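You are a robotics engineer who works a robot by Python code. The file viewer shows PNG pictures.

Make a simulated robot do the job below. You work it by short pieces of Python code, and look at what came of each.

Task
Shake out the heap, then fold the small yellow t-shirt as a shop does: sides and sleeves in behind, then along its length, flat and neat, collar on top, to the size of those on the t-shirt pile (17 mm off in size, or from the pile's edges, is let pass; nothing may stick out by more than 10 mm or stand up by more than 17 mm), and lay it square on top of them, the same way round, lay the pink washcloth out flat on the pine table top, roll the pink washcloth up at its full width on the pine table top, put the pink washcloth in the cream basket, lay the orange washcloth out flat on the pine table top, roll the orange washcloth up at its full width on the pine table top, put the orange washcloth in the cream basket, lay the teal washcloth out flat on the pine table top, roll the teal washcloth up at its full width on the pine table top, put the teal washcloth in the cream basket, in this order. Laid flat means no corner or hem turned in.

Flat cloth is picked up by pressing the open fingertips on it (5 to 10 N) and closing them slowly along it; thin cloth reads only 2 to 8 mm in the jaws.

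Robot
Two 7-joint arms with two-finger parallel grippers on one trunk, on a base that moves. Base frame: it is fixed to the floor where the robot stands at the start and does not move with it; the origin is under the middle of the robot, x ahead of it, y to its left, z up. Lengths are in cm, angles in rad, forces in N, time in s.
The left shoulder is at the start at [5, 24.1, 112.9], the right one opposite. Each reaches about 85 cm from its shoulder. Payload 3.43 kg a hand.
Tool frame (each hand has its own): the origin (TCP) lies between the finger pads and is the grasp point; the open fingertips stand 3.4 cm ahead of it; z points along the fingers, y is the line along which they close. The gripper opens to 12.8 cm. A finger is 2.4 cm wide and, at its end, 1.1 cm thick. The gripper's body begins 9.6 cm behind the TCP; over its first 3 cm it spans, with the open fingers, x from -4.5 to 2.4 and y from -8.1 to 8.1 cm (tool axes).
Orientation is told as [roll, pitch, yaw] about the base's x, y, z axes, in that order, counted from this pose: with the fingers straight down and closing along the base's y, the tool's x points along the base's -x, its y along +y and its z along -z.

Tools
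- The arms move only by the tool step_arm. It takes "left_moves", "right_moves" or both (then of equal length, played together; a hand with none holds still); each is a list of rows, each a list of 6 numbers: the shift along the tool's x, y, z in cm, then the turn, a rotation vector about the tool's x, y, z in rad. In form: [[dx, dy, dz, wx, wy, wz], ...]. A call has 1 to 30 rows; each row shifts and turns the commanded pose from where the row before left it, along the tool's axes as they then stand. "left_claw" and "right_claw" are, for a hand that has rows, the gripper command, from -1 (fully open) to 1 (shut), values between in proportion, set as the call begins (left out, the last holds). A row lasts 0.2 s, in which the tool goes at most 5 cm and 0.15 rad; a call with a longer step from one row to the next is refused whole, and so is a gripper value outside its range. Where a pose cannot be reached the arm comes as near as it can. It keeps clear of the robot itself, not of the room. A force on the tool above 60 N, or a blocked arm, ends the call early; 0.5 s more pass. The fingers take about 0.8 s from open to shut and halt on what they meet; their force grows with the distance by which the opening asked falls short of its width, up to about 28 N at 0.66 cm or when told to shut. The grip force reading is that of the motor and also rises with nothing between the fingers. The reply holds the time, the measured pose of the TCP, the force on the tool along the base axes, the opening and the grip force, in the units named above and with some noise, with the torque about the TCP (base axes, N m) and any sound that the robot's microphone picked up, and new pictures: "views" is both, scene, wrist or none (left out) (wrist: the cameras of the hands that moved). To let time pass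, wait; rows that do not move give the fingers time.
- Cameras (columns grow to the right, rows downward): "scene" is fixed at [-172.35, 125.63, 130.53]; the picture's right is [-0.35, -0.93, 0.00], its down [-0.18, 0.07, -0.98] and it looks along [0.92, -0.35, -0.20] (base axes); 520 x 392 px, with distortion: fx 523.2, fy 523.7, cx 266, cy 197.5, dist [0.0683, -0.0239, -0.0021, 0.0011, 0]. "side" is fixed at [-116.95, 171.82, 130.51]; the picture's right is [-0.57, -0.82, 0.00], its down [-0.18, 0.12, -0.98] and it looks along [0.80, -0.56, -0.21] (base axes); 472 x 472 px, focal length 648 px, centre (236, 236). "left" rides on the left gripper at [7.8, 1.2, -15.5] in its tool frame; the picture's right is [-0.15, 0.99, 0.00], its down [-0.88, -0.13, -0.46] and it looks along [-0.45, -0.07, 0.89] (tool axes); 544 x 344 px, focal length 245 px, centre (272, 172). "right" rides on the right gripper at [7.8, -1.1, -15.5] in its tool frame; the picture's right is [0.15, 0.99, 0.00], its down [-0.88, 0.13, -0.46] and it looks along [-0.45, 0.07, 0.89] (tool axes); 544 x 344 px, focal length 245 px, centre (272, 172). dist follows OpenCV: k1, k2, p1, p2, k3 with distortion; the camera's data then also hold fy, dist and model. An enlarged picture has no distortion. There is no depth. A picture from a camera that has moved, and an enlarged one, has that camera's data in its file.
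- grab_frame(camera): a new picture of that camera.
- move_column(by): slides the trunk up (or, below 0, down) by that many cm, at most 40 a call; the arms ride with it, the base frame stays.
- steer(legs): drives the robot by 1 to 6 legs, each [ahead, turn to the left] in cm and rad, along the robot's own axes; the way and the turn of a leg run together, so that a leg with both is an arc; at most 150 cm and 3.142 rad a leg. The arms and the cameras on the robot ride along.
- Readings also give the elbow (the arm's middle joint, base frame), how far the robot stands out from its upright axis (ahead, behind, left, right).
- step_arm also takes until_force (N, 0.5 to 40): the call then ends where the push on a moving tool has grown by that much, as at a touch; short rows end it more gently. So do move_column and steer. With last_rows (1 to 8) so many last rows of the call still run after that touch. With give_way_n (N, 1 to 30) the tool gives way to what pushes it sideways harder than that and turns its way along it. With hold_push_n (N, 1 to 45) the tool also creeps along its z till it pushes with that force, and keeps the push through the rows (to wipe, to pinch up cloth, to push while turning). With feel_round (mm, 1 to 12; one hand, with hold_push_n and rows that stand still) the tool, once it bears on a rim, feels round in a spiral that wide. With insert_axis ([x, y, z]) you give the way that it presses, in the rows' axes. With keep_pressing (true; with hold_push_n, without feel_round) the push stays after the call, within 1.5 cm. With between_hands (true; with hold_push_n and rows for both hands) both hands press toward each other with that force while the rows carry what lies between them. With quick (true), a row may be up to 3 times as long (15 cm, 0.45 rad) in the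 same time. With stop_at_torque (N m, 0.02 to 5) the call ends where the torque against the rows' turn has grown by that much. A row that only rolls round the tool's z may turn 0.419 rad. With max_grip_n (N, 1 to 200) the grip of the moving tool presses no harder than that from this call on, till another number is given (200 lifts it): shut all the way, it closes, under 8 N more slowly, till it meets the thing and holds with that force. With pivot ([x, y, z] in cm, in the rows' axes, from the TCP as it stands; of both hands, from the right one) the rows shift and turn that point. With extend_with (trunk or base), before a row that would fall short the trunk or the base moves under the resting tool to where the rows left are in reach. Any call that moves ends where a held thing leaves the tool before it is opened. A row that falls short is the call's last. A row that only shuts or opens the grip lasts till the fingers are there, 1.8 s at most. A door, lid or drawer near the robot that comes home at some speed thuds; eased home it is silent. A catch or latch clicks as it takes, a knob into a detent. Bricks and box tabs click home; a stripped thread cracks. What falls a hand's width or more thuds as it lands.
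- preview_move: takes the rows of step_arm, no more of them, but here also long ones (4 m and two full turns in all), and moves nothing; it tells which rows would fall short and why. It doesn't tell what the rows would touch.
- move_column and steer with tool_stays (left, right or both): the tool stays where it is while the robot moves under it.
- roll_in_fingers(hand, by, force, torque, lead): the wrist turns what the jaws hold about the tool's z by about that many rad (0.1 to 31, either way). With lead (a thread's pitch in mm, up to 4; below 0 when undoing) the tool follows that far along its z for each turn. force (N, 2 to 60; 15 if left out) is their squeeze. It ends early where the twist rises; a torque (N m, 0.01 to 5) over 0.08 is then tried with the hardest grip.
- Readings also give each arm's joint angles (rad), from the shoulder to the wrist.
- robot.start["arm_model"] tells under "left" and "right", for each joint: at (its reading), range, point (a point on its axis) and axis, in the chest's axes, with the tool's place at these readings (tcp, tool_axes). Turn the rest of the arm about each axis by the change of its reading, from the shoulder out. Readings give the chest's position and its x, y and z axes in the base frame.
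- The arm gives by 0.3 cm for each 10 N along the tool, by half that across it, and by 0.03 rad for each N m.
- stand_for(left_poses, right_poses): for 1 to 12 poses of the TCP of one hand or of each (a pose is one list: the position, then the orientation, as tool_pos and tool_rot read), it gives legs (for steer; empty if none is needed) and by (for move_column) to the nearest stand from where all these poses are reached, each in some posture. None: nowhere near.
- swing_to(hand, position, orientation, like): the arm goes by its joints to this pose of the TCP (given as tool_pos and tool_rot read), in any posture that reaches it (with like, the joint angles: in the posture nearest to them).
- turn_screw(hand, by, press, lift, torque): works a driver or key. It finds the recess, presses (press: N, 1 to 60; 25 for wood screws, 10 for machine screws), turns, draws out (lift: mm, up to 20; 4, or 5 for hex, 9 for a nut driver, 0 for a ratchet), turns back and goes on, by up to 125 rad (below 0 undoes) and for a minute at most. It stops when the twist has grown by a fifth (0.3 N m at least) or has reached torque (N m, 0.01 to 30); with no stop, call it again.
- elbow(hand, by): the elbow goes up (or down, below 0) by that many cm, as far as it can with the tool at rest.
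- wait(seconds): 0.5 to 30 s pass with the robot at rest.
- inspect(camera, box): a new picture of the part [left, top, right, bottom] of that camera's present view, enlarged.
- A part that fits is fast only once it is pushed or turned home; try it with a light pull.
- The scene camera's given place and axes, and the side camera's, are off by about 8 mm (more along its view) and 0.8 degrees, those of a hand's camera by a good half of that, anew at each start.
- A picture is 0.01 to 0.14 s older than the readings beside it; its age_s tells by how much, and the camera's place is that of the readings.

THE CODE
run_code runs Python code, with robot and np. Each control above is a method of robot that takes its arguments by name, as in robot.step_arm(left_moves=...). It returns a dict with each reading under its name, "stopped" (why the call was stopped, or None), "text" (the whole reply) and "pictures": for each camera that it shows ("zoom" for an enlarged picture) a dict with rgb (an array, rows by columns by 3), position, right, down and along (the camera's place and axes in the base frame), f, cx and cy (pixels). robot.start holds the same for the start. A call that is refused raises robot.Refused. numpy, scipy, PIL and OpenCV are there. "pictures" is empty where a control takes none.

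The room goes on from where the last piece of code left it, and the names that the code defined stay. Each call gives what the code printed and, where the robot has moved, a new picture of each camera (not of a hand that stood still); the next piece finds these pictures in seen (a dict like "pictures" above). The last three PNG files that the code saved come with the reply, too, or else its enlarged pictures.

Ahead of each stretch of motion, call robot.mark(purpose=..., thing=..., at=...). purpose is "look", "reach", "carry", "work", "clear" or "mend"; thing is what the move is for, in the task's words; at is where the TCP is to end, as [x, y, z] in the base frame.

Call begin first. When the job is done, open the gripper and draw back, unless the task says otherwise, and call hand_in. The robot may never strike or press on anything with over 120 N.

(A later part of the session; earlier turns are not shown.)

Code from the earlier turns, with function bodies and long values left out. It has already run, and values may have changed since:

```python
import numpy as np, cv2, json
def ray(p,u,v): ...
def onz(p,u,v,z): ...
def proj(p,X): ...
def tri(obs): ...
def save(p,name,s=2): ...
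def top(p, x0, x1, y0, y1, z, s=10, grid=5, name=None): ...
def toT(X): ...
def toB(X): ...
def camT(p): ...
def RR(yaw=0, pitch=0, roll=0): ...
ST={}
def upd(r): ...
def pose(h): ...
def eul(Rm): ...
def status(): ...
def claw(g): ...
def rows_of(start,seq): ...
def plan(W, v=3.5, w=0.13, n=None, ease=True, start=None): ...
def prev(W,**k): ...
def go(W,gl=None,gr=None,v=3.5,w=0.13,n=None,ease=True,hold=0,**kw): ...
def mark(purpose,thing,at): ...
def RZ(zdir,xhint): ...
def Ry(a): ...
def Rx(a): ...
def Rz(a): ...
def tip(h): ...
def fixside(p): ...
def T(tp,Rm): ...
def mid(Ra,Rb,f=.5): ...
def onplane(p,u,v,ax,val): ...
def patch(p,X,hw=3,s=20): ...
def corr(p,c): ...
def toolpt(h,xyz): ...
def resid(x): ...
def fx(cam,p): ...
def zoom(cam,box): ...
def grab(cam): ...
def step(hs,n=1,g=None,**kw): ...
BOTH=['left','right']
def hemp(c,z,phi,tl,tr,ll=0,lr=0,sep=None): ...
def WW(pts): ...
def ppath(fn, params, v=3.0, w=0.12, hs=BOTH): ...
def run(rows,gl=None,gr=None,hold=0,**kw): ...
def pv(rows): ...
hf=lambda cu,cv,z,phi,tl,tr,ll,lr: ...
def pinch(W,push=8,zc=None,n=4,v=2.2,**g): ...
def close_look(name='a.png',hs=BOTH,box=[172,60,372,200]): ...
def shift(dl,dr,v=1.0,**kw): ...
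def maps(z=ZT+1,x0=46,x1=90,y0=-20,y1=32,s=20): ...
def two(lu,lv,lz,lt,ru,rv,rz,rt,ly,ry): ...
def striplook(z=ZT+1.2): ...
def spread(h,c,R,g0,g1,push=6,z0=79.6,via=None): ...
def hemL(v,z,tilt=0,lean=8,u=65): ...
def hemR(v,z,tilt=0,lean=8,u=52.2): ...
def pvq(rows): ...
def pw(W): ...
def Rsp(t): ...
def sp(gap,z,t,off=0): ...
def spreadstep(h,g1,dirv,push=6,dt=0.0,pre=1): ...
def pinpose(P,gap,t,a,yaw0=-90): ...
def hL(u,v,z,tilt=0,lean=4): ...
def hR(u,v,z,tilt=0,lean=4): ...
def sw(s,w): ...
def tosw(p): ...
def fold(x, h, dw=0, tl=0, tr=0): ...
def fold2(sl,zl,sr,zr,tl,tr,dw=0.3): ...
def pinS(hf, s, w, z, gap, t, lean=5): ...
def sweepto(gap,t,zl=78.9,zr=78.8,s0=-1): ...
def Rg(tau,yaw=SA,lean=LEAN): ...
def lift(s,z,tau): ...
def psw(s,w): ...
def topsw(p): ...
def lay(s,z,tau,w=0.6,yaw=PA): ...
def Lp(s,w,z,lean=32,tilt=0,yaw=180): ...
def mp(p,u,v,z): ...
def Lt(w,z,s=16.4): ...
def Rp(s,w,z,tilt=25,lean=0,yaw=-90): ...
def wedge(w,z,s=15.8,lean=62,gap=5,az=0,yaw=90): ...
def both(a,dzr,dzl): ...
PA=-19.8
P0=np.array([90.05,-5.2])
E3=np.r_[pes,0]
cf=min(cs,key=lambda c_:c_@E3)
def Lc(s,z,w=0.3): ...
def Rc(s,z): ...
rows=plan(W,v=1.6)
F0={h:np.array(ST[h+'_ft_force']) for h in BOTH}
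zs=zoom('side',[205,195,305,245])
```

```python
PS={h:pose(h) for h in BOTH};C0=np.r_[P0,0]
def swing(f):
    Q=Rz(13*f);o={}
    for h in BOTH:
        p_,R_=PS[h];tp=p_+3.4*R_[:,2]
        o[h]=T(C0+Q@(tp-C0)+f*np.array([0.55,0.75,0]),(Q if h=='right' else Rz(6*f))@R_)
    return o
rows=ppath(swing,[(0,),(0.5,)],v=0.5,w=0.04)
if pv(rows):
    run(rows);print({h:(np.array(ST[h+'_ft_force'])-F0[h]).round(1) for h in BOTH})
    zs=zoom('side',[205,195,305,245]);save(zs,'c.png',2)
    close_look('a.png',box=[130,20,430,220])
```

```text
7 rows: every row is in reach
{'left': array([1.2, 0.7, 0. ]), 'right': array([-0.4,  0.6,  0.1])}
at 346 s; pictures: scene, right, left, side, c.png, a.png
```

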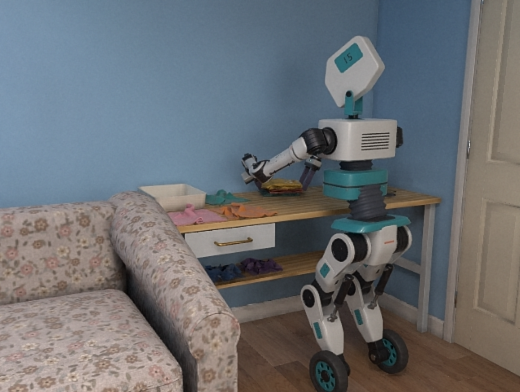

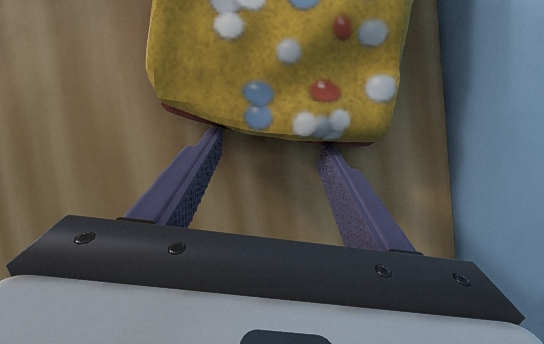

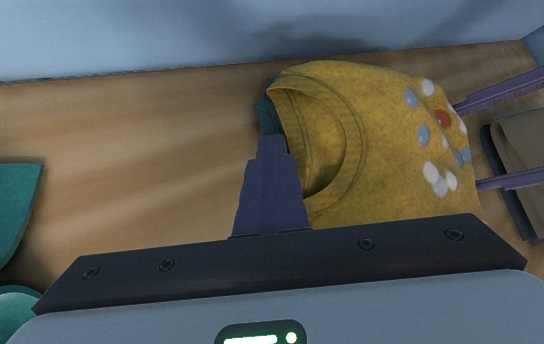

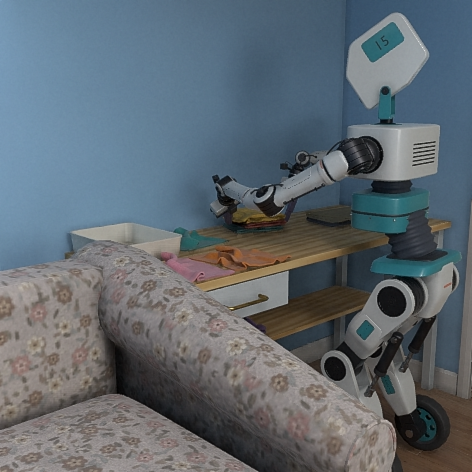

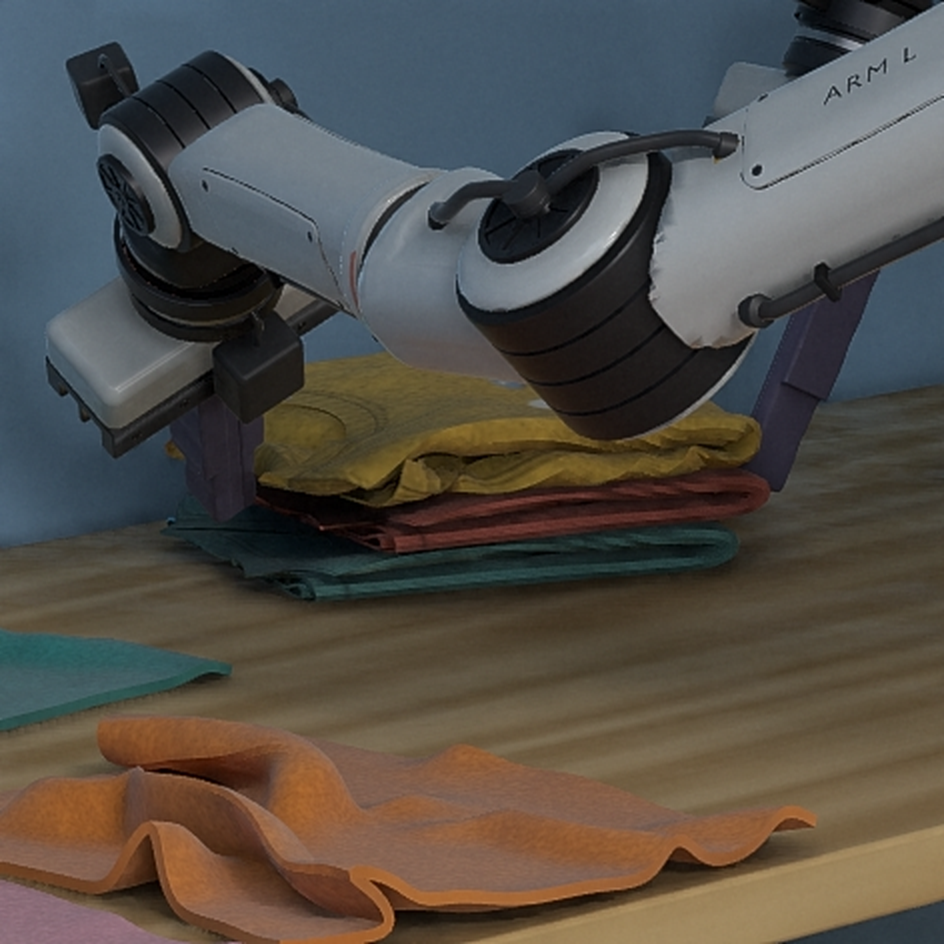

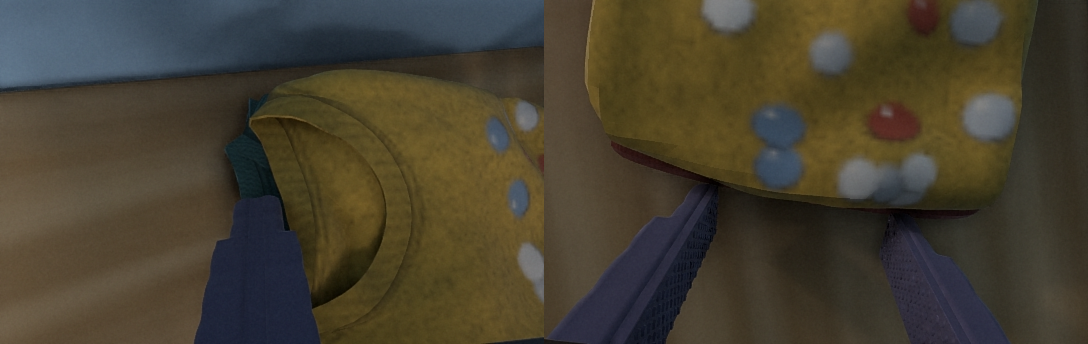

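```python
run(ppath(swing,[(0.5,),(0,)],v=0.6,w=0.05))
def Rc2(s,z,t=4): return T([*psw(s-1.2,0),z],Rz(PA)@Rx(t)@RR(-90))
W={'right':[Rc2(-1.2,80.3,18),Rc2(-1.0,78.7),Rc2(-0.25,78.5)],'left':[Lc(24.0,81.6),Lc(24.8,79.6),Lc(23.6,79.35)]}
rows=plan(W,v=1.2,w=0.1)
if pv(rows):
    run(rows,hold=2)
    F0={h:np.array(ST[h+'_ft_force']) for h in BOTH};print(F0)
    zs=zoom('side',[205,195,305,245]);save(zs,'c.png',2)
    close_look('a.png',box=[130,20,430,220])
    status()
```

```text
8 rows: every row is in reach
{'left': array([-0.1, -0.2, -0.5]), 'right': array([ 0.9, -1.4,  2.1])}
left p [97.84 19.82 81.62] ypr [-175.8   37.2   37. ] gap 0.0 gf 19.3 F [-0.1 -0.2 -0.5] q [1.155, 0.091, -0.714, 0.389, -1.688, 0.915, -0.442] elb [ 56.  33. 102.]
right p [89.39 -6.73 81.86] ypr [-110.     4.1   -0.3] gap 8.0 gf 0.3 F [ 0.7 -1.5  2.1] q [1.473, 0.361, -1.651, 0.899, -1.529, 1.365, -0.55] elb [ 65. -25. 110.]
t 349.6 stopped None chest [ 25.76   2.52 112.83]
at 350 s; pictures: scene, right, left, side, c.png, a.png
```

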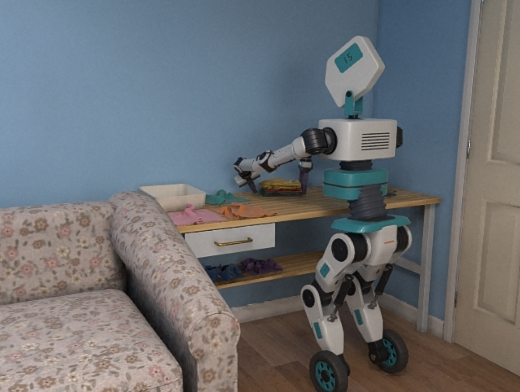

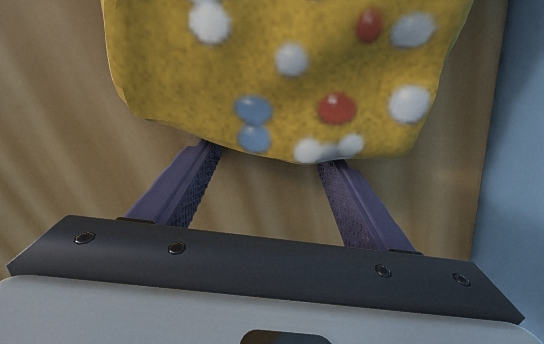

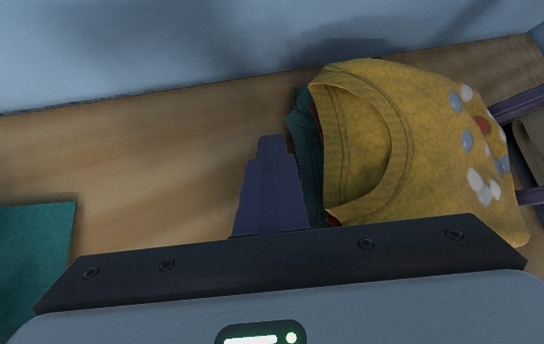

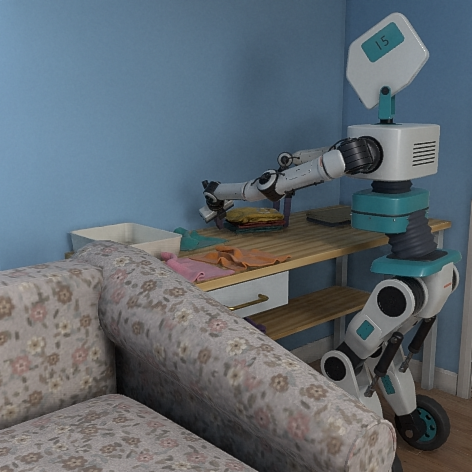

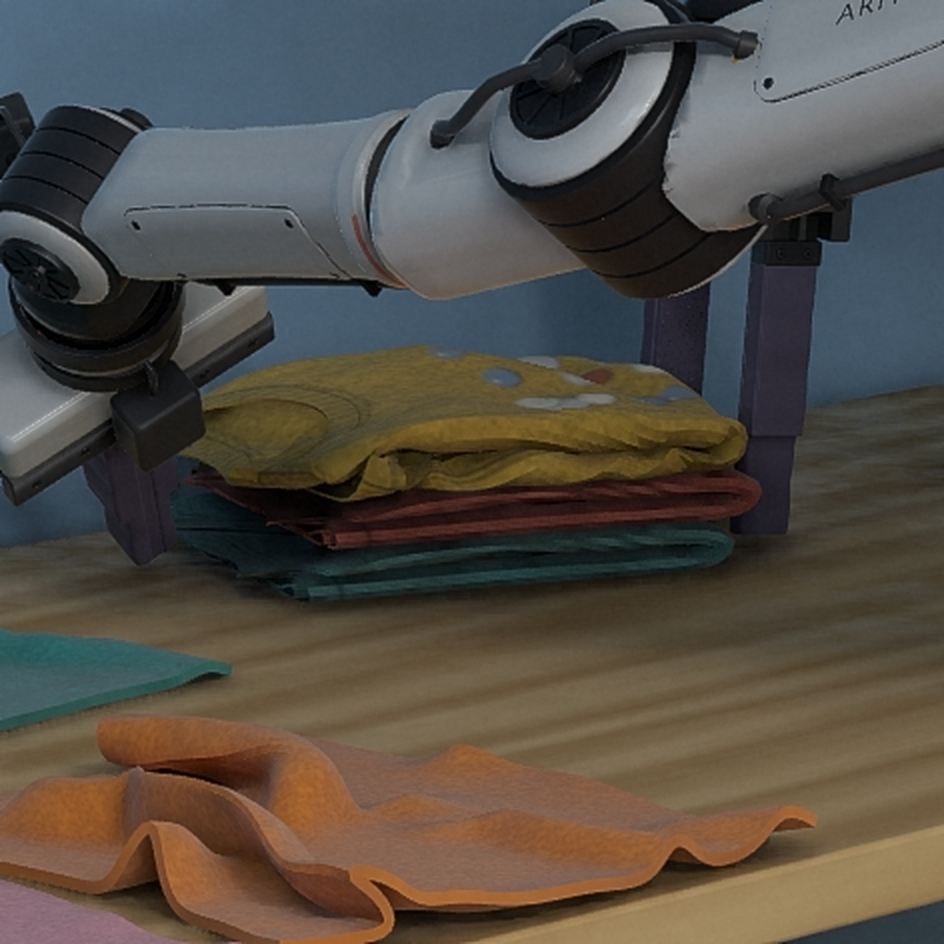

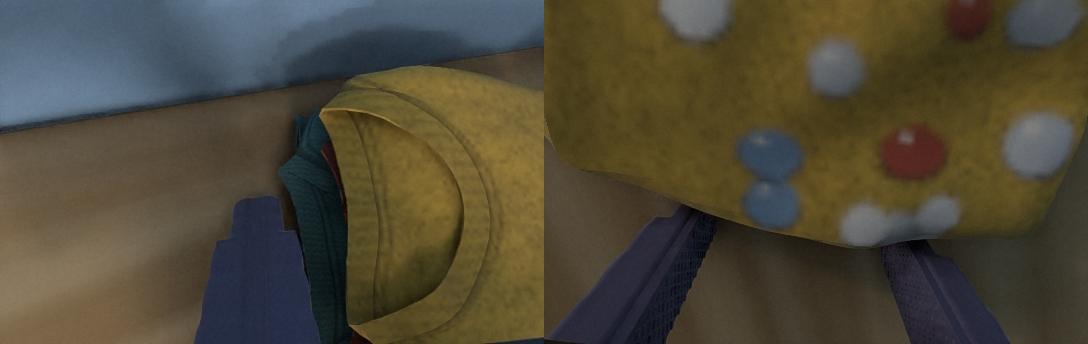

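```python
run(plan({'left':[Lc(20.7,79.35)]},v=0.6),hold=1)
print({h:(np.array(ST[h+'_ft_force'])-F0[h]).round(1) for h in BOTH})
zs=zoom('side',[205,195,305,245]);save(zs,'b.png',2)
PS={h:pose(h) for h in BOTH}
def swing(f):
    Q=Rz(13*f);o={}
    for h in BOTH:
        p_,R_=PS[h];tp=p_+3.4*R_[:,2]
        o[h]=T(C0+Q@(tp-C0)+f*np.array([0.6,1.6,0]),(Q if h=='right' else Rz(6*f))@R_)
    return o
rows=ppath(swing,[(0,),(0.5,)],v=0.6,w=0.05)
if pv(rows):
    run(rows);print({h:(np.array(ST[h+'_ft_force'])-F0[h]).round(1) for h in BOTH})
    zs=zoom('side',[205,195,305,245]);save(zs,'c.png',2)
    close_look('a.png',box=[130,20,430,220])
```

```text
{'left': array([ 1.9, 11. , -0.8]), 'right': array([-3.1, -7.2,  1.6])}
7 rows: every row is in reach
{'left': array([ 3. ,  7.2, -0.2]), 'right': array([-2.3, -9.9,  1. ])}
at 353 s; pictures: scene, right, left, side, b.png, c.png, a.png
```

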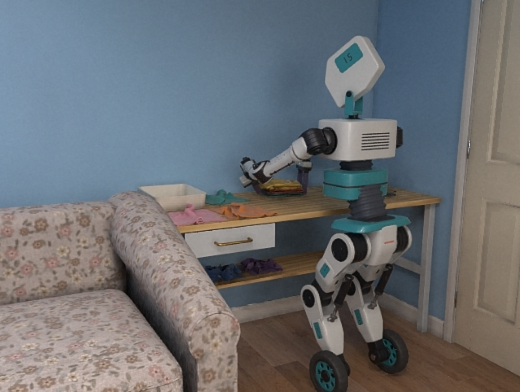

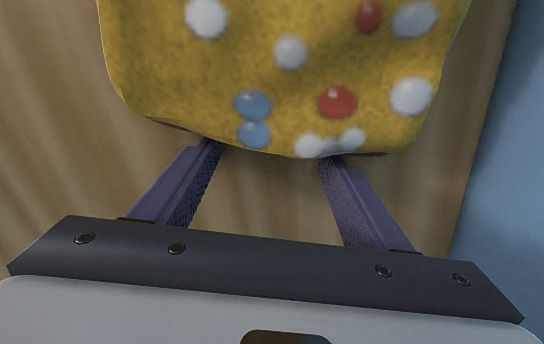

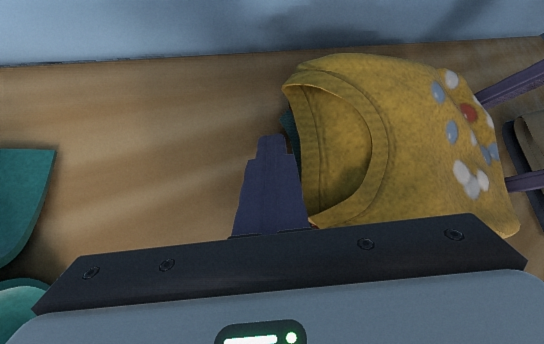

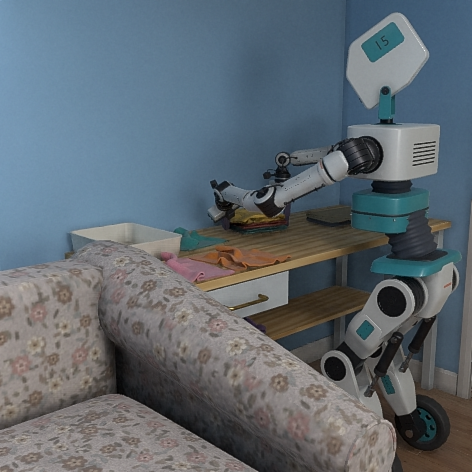

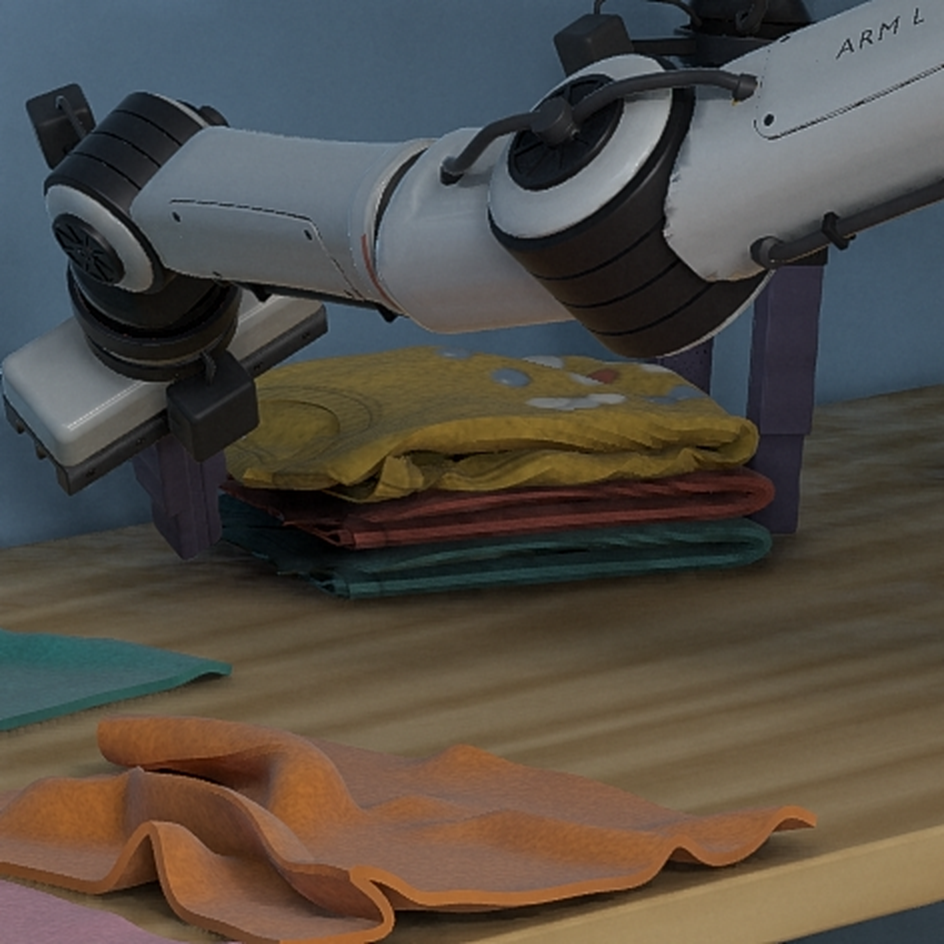

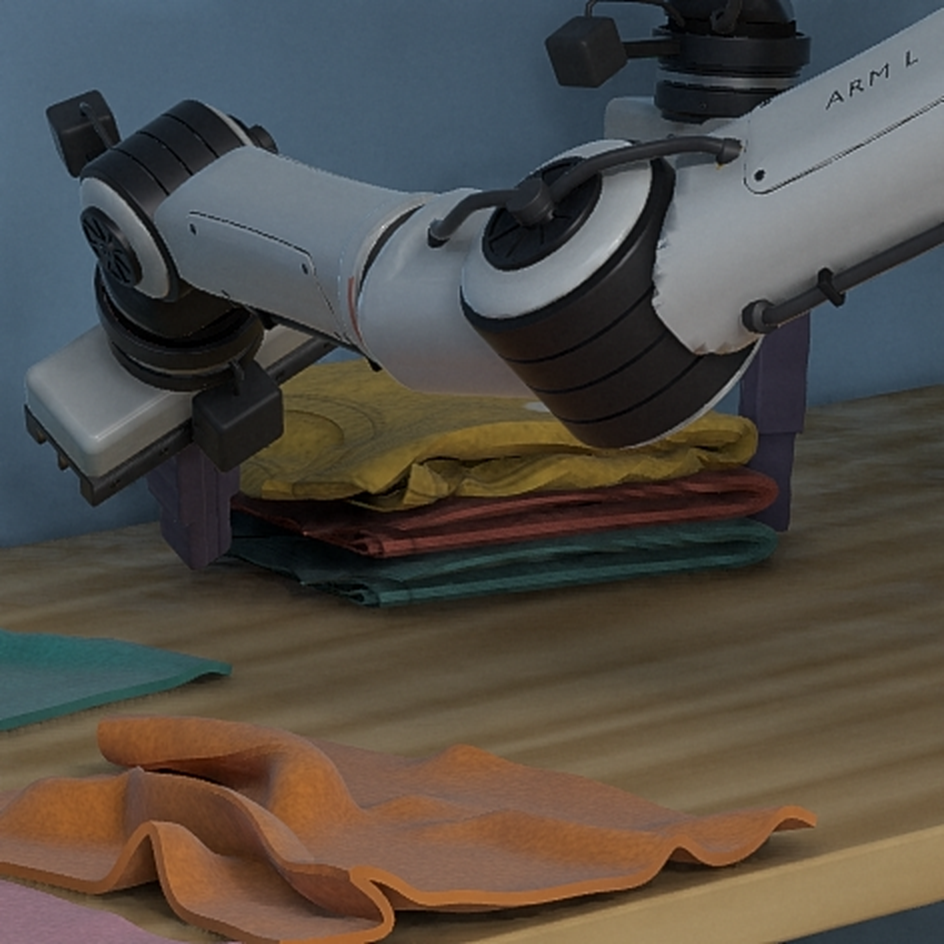

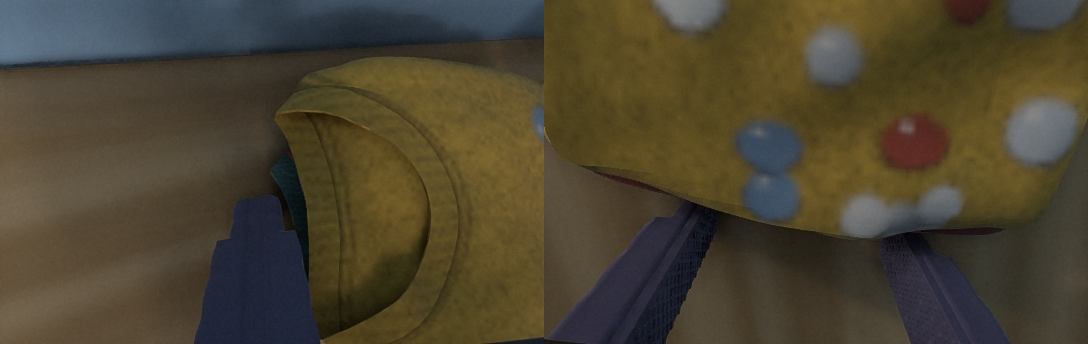

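```python
rows=ppath(swing,[(0.5,),(1.0,)],v=0.6,w=0.05)
if pv(rows):
    run(rows);status()
    PA=-6.8;pes=np.array([-np.sin(np.radians(PA)),np.cos(np.radians(PA))]);pew=np.array([pes[1],-pes[0]]);P0=np.array([90.6,-3.9]);E3=np.r_[pes,0]
    mark('clear','t-shirt pile',[90,6,93])
    pl,Rl=pose('left');pr,Rr=pose('right')
    W={'left':[(pl+2.6*E3+[0,0,.3],Rl),(pl+3.2*E3+[-1,0,5],Rl),Lp(18,-3,92,lean=33)],'right':[(pr-1.2*E3,Rr),(pr-1.8*E3+[0,0,5],Rr),Rp(-2,0,89.5,tilt=30)]}
    rows=plan(W,v=1.8)
    if pv(rows):
        run(rows);step(BOTH,1,g={'left':12.8,'right':11})
        gA=zoom('left',[100,0,460,230]);top(gA,78,108,-12,26,83,s=26,name='a.png',grid=2)
        gR=zoom('right',[100,0,460,230]);top(gR,78,108,-12,26,83,s=26,name='b.png',grid=2)
        zs=zoom('side',[215,195,295,240]);save(zs,'c.png',2)
        print(gA['position'],gR['position'])
```

```text
7 rows: every row is in reach
left p [92.51 20.64 81.84] ypr [-169.9   37.1   35.8] gap 0.0 gf 19.4 F [4.4 6.8 1. ] q [0.918, 0.379, -0.831, 1.107, -1.93, 0.853, 0.155] elb [50. 40. 96.]
right p [90.43 -5.64 81.84] ypr [-96.8   3.6  -0.3] gap 8.02 gf 0.6 F [-3.  -8.7  1.6] q [1.466, 0.264, -1.639, 0.731, -1.515, 1.395, -0.852] elb [ 65. -23. 110.]
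t 354.9 stopped None chest [ 25.74   2.52 112.83]
13 rows: every row is in reach
[ 85.58  13.87 111.98] [ 88.83  -8.35 109.53]
at 360 s; pictures: scene, right, left, side, a.png, b.png, c.png
```

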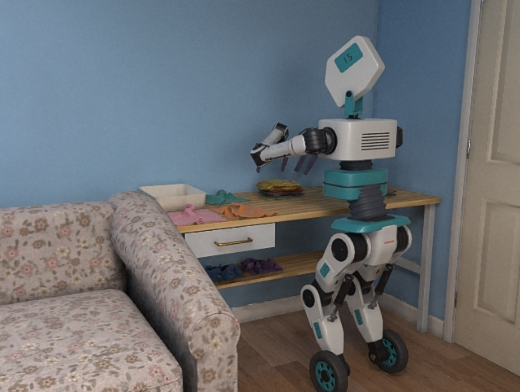

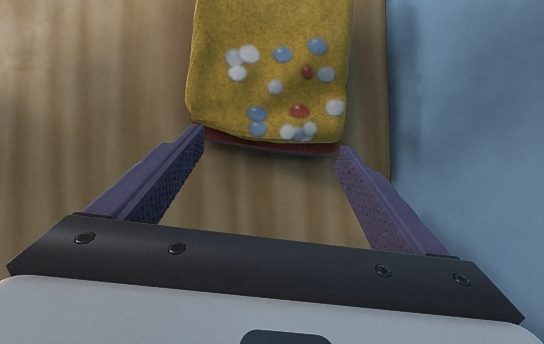

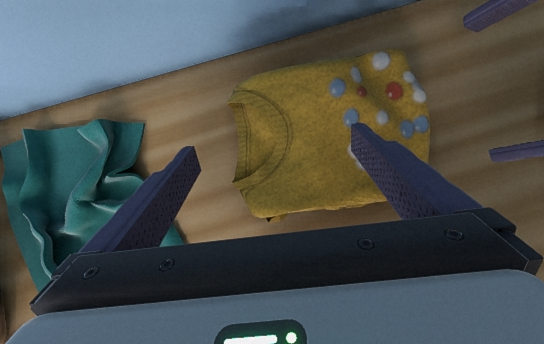

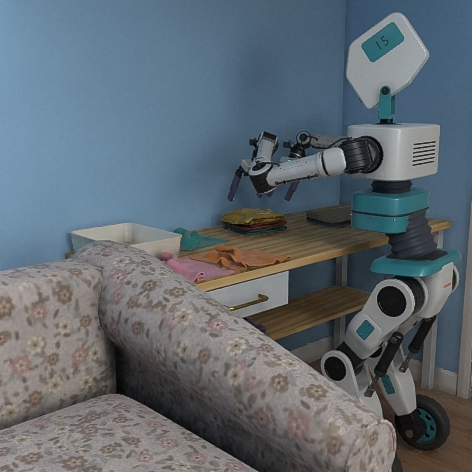

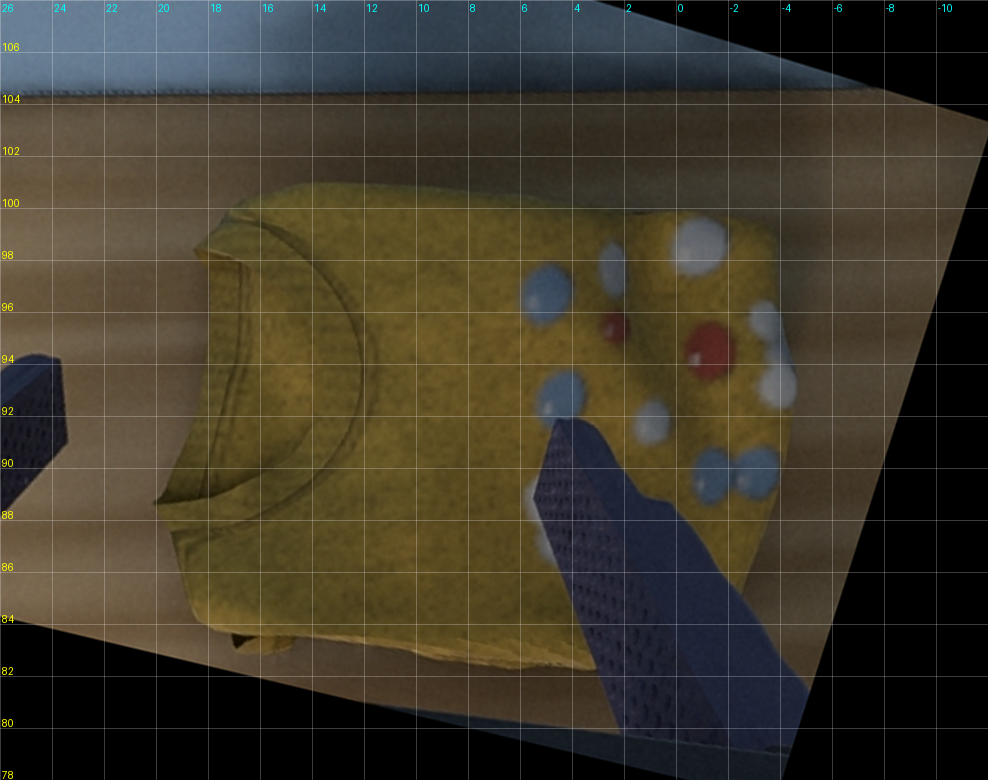

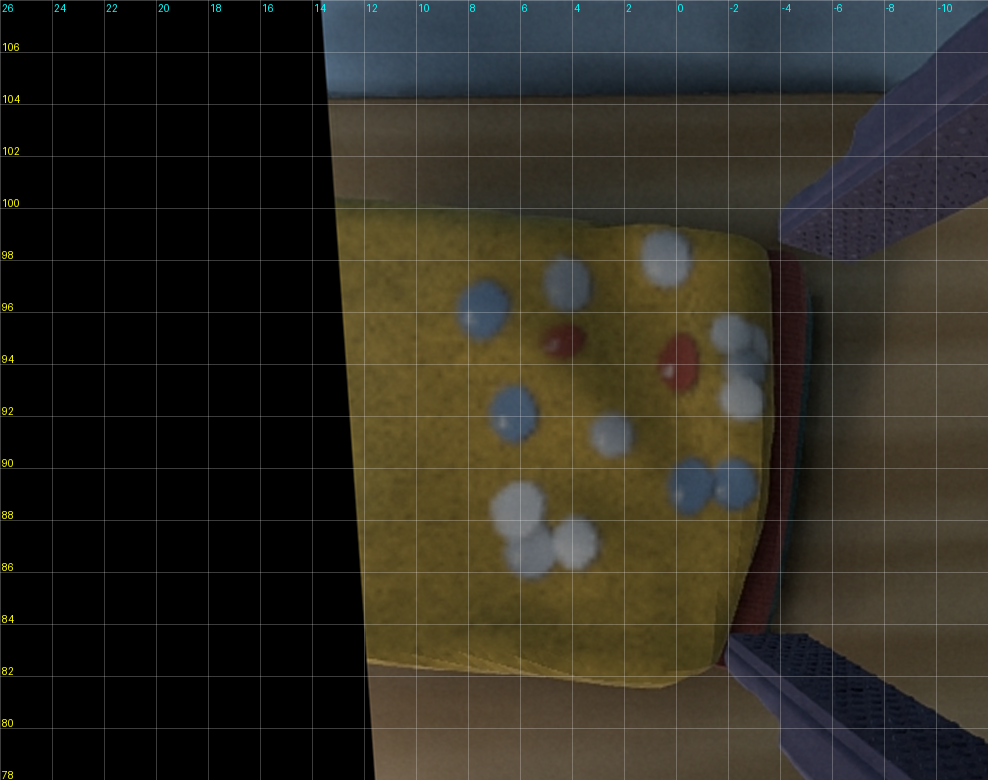

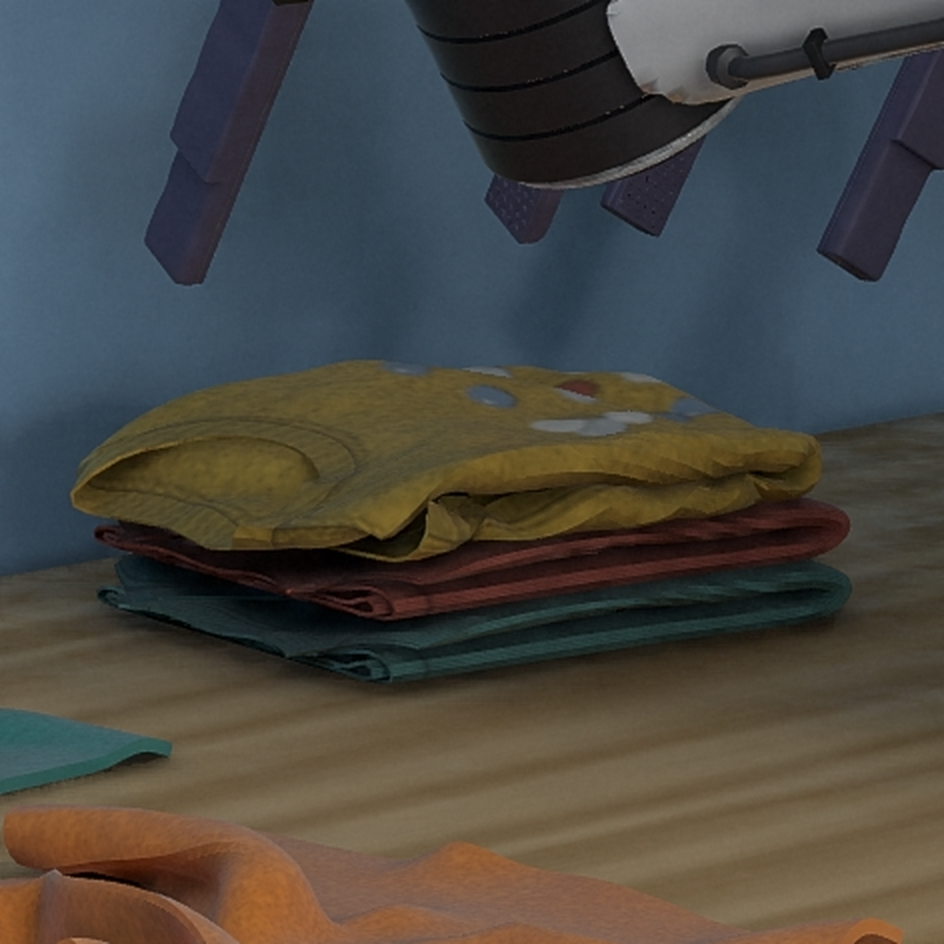

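```python
print(status())
import time
a=zoom('side',[170,170,380,300]); save(a,'a.png')
b=zoom('side',[215,195,295,240]); save(b,'b.png')
c=grab('scene'); save(c,'c.png')
import inspect as _i
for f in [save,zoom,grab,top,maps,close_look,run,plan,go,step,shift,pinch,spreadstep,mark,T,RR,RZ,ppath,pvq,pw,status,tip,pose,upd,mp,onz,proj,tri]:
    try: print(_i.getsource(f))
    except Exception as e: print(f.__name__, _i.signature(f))
```

```text
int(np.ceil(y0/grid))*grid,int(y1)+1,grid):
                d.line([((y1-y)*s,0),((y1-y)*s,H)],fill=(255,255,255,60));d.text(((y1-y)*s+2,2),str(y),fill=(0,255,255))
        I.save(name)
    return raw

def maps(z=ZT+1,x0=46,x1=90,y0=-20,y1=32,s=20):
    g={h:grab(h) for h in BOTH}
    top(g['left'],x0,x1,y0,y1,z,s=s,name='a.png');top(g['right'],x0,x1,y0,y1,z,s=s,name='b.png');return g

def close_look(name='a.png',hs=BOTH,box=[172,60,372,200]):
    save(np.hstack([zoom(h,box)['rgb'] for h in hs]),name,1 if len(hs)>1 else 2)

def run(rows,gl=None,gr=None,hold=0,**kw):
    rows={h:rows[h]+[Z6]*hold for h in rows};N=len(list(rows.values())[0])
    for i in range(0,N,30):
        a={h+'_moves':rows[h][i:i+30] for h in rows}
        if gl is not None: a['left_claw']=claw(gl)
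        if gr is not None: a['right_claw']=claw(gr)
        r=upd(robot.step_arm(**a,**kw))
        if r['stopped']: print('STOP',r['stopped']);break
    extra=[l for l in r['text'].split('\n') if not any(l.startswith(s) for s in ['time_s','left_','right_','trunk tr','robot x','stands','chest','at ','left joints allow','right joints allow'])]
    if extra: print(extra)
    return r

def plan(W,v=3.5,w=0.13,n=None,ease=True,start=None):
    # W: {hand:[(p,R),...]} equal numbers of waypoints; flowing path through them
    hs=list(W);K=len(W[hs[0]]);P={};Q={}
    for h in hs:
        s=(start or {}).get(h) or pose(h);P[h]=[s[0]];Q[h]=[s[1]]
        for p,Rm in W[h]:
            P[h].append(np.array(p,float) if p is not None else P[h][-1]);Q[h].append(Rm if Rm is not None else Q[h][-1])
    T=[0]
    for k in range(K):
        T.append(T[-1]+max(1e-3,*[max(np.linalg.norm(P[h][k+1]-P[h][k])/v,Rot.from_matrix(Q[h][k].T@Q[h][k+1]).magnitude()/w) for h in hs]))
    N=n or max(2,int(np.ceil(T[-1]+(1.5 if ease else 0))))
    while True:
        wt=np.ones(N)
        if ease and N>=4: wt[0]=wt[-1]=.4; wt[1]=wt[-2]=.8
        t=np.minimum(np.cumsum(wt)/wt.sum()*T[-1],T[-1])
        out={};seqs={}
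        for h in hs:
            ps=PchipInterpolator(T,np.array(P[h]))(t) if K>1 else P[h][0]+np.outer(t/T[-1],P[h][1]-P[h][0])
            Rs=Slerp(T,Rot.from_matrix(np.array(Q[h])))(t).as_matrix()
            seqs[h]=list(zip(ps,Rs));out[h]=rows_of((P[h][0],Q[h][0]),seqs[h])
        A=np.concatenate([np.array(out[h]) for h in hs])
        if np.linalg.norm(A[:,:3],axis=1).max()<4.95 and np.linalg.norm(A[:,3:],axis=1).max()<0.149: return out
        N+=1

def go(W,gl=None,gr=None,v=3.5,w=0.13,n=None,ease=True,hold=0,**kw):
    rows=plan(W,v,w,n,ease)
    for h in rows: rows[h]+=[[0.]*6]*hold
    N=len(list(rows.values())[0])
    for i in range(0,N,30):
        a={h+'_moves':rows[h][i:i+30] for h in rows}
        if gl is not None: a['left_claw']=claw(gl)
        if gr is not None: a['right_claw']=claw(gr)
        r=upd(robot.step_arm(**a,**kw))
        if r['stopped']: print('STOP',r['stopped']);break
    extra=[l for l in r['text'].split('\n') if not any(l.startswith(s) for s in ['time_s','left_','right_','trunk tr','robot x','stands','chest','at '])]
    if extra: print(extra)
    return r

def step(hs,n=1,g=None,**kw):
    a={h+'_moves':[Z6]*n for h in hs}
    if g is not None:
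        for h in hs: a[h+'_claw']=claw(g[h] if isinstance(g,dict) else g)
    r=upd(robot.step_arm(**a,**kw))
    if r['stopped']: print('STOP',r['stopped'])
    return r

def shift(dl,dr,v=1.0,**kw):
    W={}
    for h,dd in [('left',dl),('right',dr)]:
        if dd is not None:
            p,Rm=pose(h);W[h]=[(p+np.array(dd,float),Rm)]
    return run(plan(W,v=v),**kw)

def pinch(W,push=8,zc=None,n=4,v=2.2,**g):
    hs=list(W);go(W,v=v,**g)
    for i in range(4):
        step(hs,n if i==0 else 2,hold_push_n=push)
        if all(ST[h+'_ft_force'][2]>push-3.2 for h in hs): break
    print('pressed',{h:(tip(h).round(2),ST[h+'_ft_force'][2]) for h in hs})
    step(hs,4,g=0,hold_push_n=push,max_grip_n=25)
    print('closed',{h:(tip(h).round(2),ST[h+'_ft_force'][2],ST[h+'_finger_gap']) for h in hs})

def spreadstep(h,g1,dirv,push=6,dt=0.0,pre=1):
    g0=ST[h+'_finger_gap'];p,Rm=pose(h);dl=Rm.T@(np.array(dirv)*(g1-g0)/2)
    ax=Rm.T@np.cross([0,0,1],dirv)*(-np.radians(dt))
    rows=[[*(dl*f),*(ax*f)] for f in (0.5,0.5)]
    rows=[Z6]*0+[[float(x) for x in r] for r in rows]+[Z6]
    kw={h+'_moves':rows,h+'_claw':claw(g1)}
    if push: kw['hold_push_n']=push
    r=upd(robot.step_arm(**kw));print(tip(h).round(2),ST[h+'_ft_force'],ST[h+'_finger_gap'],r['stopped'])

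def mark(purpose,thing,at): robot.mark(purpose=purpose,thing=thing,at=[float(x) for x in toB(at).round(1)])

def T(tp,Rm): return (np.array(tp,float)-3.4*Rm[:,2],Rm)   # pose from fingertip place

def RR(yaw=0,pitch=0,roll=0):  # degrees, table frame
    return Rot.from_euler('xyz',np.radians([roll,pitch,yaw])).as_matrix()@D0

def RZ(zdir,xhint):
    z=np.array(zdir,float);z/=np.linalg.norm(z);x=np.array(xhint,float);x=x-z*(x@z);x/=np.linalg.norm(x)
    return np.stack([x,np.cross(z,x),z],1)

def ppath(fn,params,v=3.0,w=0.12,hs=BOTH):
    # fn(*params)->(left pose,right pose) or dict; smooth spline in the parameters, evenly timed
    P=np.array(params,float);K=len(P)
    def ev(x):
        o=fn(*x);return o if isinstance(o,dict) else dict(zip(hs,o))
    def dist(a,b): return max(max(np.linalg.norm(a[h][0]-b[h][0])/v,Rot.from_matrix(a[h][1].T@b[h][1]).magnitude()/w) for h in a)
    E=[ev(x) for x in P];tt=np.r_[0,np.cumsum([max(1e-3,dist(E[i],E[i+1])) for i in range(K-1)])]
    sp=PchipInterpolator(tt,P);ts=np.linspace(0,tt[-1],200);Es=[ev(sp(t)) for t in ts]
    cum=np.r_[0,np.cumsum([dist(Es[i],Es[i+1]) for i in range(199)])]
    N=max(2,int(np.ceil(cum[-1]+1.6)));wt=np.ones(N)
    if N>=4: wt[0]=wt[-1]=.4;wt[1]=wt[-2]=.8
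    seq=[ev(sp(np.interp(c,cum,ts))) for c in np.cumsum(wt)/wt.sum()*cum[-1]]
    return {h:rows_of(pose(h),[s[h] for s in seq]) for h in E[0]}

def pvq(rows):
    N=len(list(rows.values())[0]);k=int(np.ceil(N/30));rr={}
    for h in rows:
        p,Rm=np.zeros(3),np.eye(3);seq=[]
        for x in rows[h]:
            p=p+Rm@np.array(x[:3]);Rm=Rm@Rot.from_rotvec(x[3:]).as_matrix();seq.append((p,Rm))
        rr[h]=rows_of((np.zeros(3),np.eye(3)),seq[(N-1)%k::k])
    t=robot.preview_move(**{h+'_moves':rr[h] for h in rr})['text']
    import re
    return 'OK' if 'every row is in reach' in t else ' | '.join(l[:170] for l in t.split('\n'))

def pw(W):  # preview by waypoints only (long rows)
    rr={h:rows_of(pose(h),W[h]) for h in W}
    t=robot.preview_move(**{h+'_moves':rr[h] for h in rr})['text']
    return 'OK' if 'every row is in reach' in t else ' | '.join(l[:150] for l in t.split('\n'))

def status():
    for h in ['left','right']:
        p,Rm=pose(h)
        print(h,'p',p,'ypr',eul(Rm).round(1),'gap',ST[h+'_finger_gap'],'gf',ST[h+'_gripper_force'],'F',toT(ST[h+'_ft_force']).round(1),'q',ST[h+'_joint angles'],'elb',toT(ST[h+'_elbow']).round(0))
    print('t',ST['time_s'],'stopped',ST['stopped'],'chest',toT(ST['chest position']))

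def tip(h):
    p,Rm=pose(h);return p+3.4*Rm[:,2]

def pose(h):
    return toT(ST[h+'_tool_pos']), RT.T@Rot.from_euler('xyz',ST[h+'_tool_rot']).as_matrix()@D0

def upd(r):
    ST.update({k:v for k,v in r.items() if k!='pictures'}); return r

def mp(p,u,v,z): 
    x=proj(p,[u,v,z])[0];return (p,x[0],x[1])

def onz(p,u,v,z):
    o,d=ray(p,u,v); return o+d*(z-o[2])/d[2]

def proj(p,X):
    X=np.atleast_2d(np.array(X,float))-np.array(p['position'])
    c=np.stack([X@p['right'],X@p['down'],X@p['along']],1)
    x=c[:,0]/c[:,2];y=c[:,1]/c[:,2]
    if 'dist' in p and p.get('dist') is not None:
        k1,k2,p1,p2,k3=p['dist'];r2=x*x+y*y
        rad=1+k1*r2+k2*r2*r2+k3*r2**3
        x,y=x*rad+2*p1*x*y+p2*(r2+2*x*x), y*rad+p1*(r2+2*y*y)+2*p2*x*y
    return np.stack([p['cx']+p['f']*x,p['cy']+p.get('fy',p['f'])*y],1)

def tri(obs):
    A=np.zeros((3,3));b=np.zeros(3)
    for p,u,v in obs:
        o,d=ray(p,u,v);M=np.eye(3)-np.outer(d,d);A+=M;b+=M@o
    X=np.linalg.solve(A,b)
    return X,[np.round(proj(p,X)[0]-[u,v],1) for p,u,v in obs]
at 360 s; pictures: a.png, b.png, c.png
```

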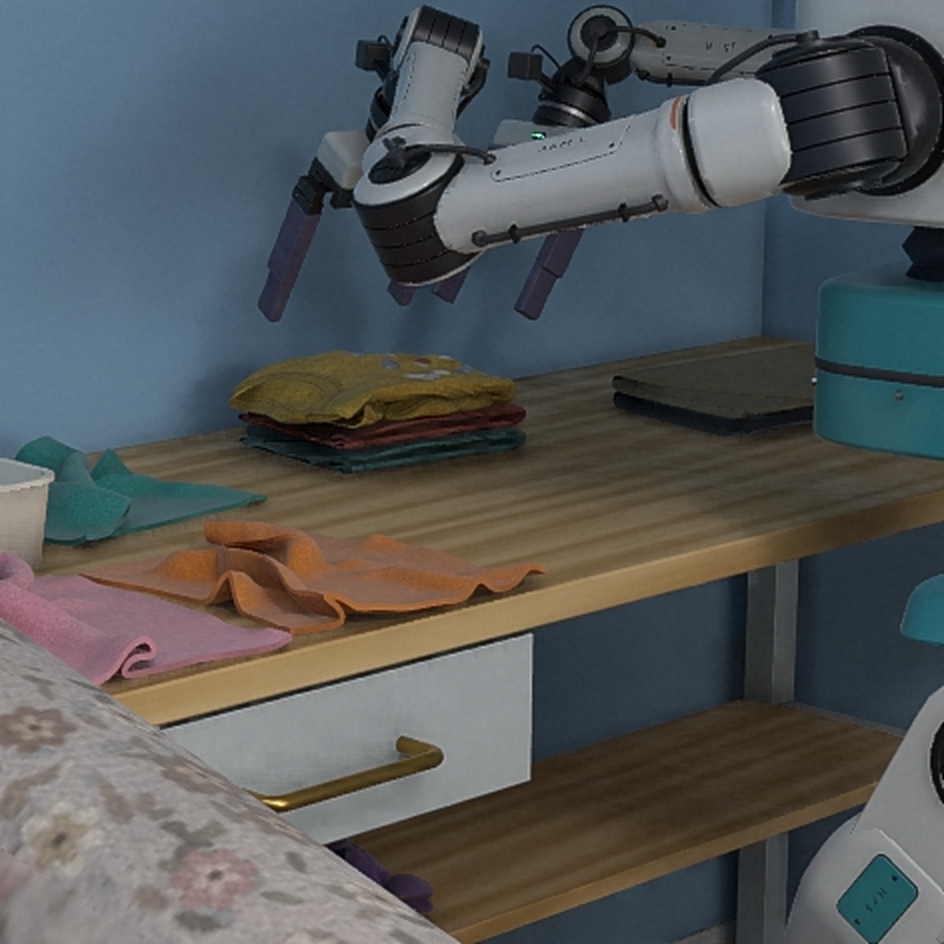

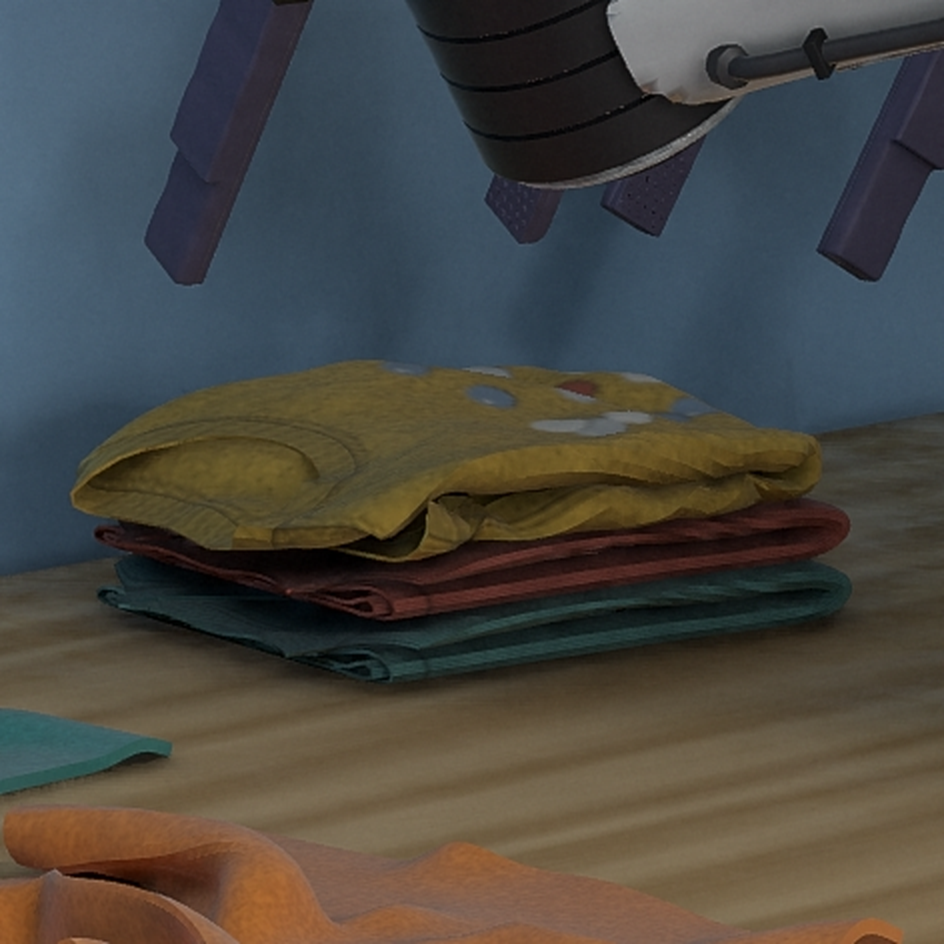

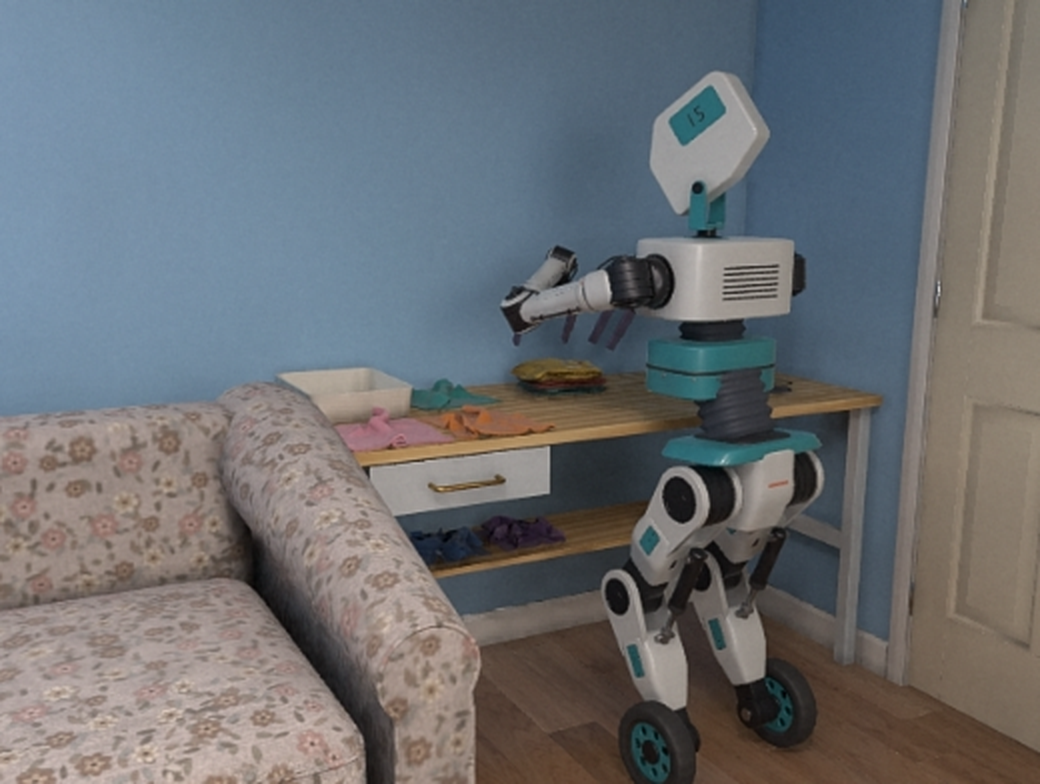

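```python
status()
gl=grab('left');gr=grab('right')
save(gl,'a.png');save(gr,'b.png')
sc=grab('scene');print(proj(sc,[91,8,83]))
zs=zoom('scene',[250,165,310,205]);save(zs,'c.png')
```

```text
left p [87.73 14.34 94.77] ypr [173.3  32.8   0.7] gap 12.81 gf 0.0 F [ 0.  -1.3 -1. ] q [1.271, 0.241, -1.063, 1.412, -2.33, 1.496, 0.71] elb [ 56.  37. 105.]
right p [90.14 -7.16 92.48] ypr [-97.1  30.7   0.3] gap 11.0 gf 0.0 F [1.8 0.3 0.7] q [1.478, 0.632, -1.391, 1.072, -1.281, 1.304, -0.918] elb [ 62. -34. 111.]
t 359.5 stopped None chest [ 25.77   2.53 112.87]
[[277.32 181.67]]
at 360 s; pictures: a.png, b.png, c.png
```

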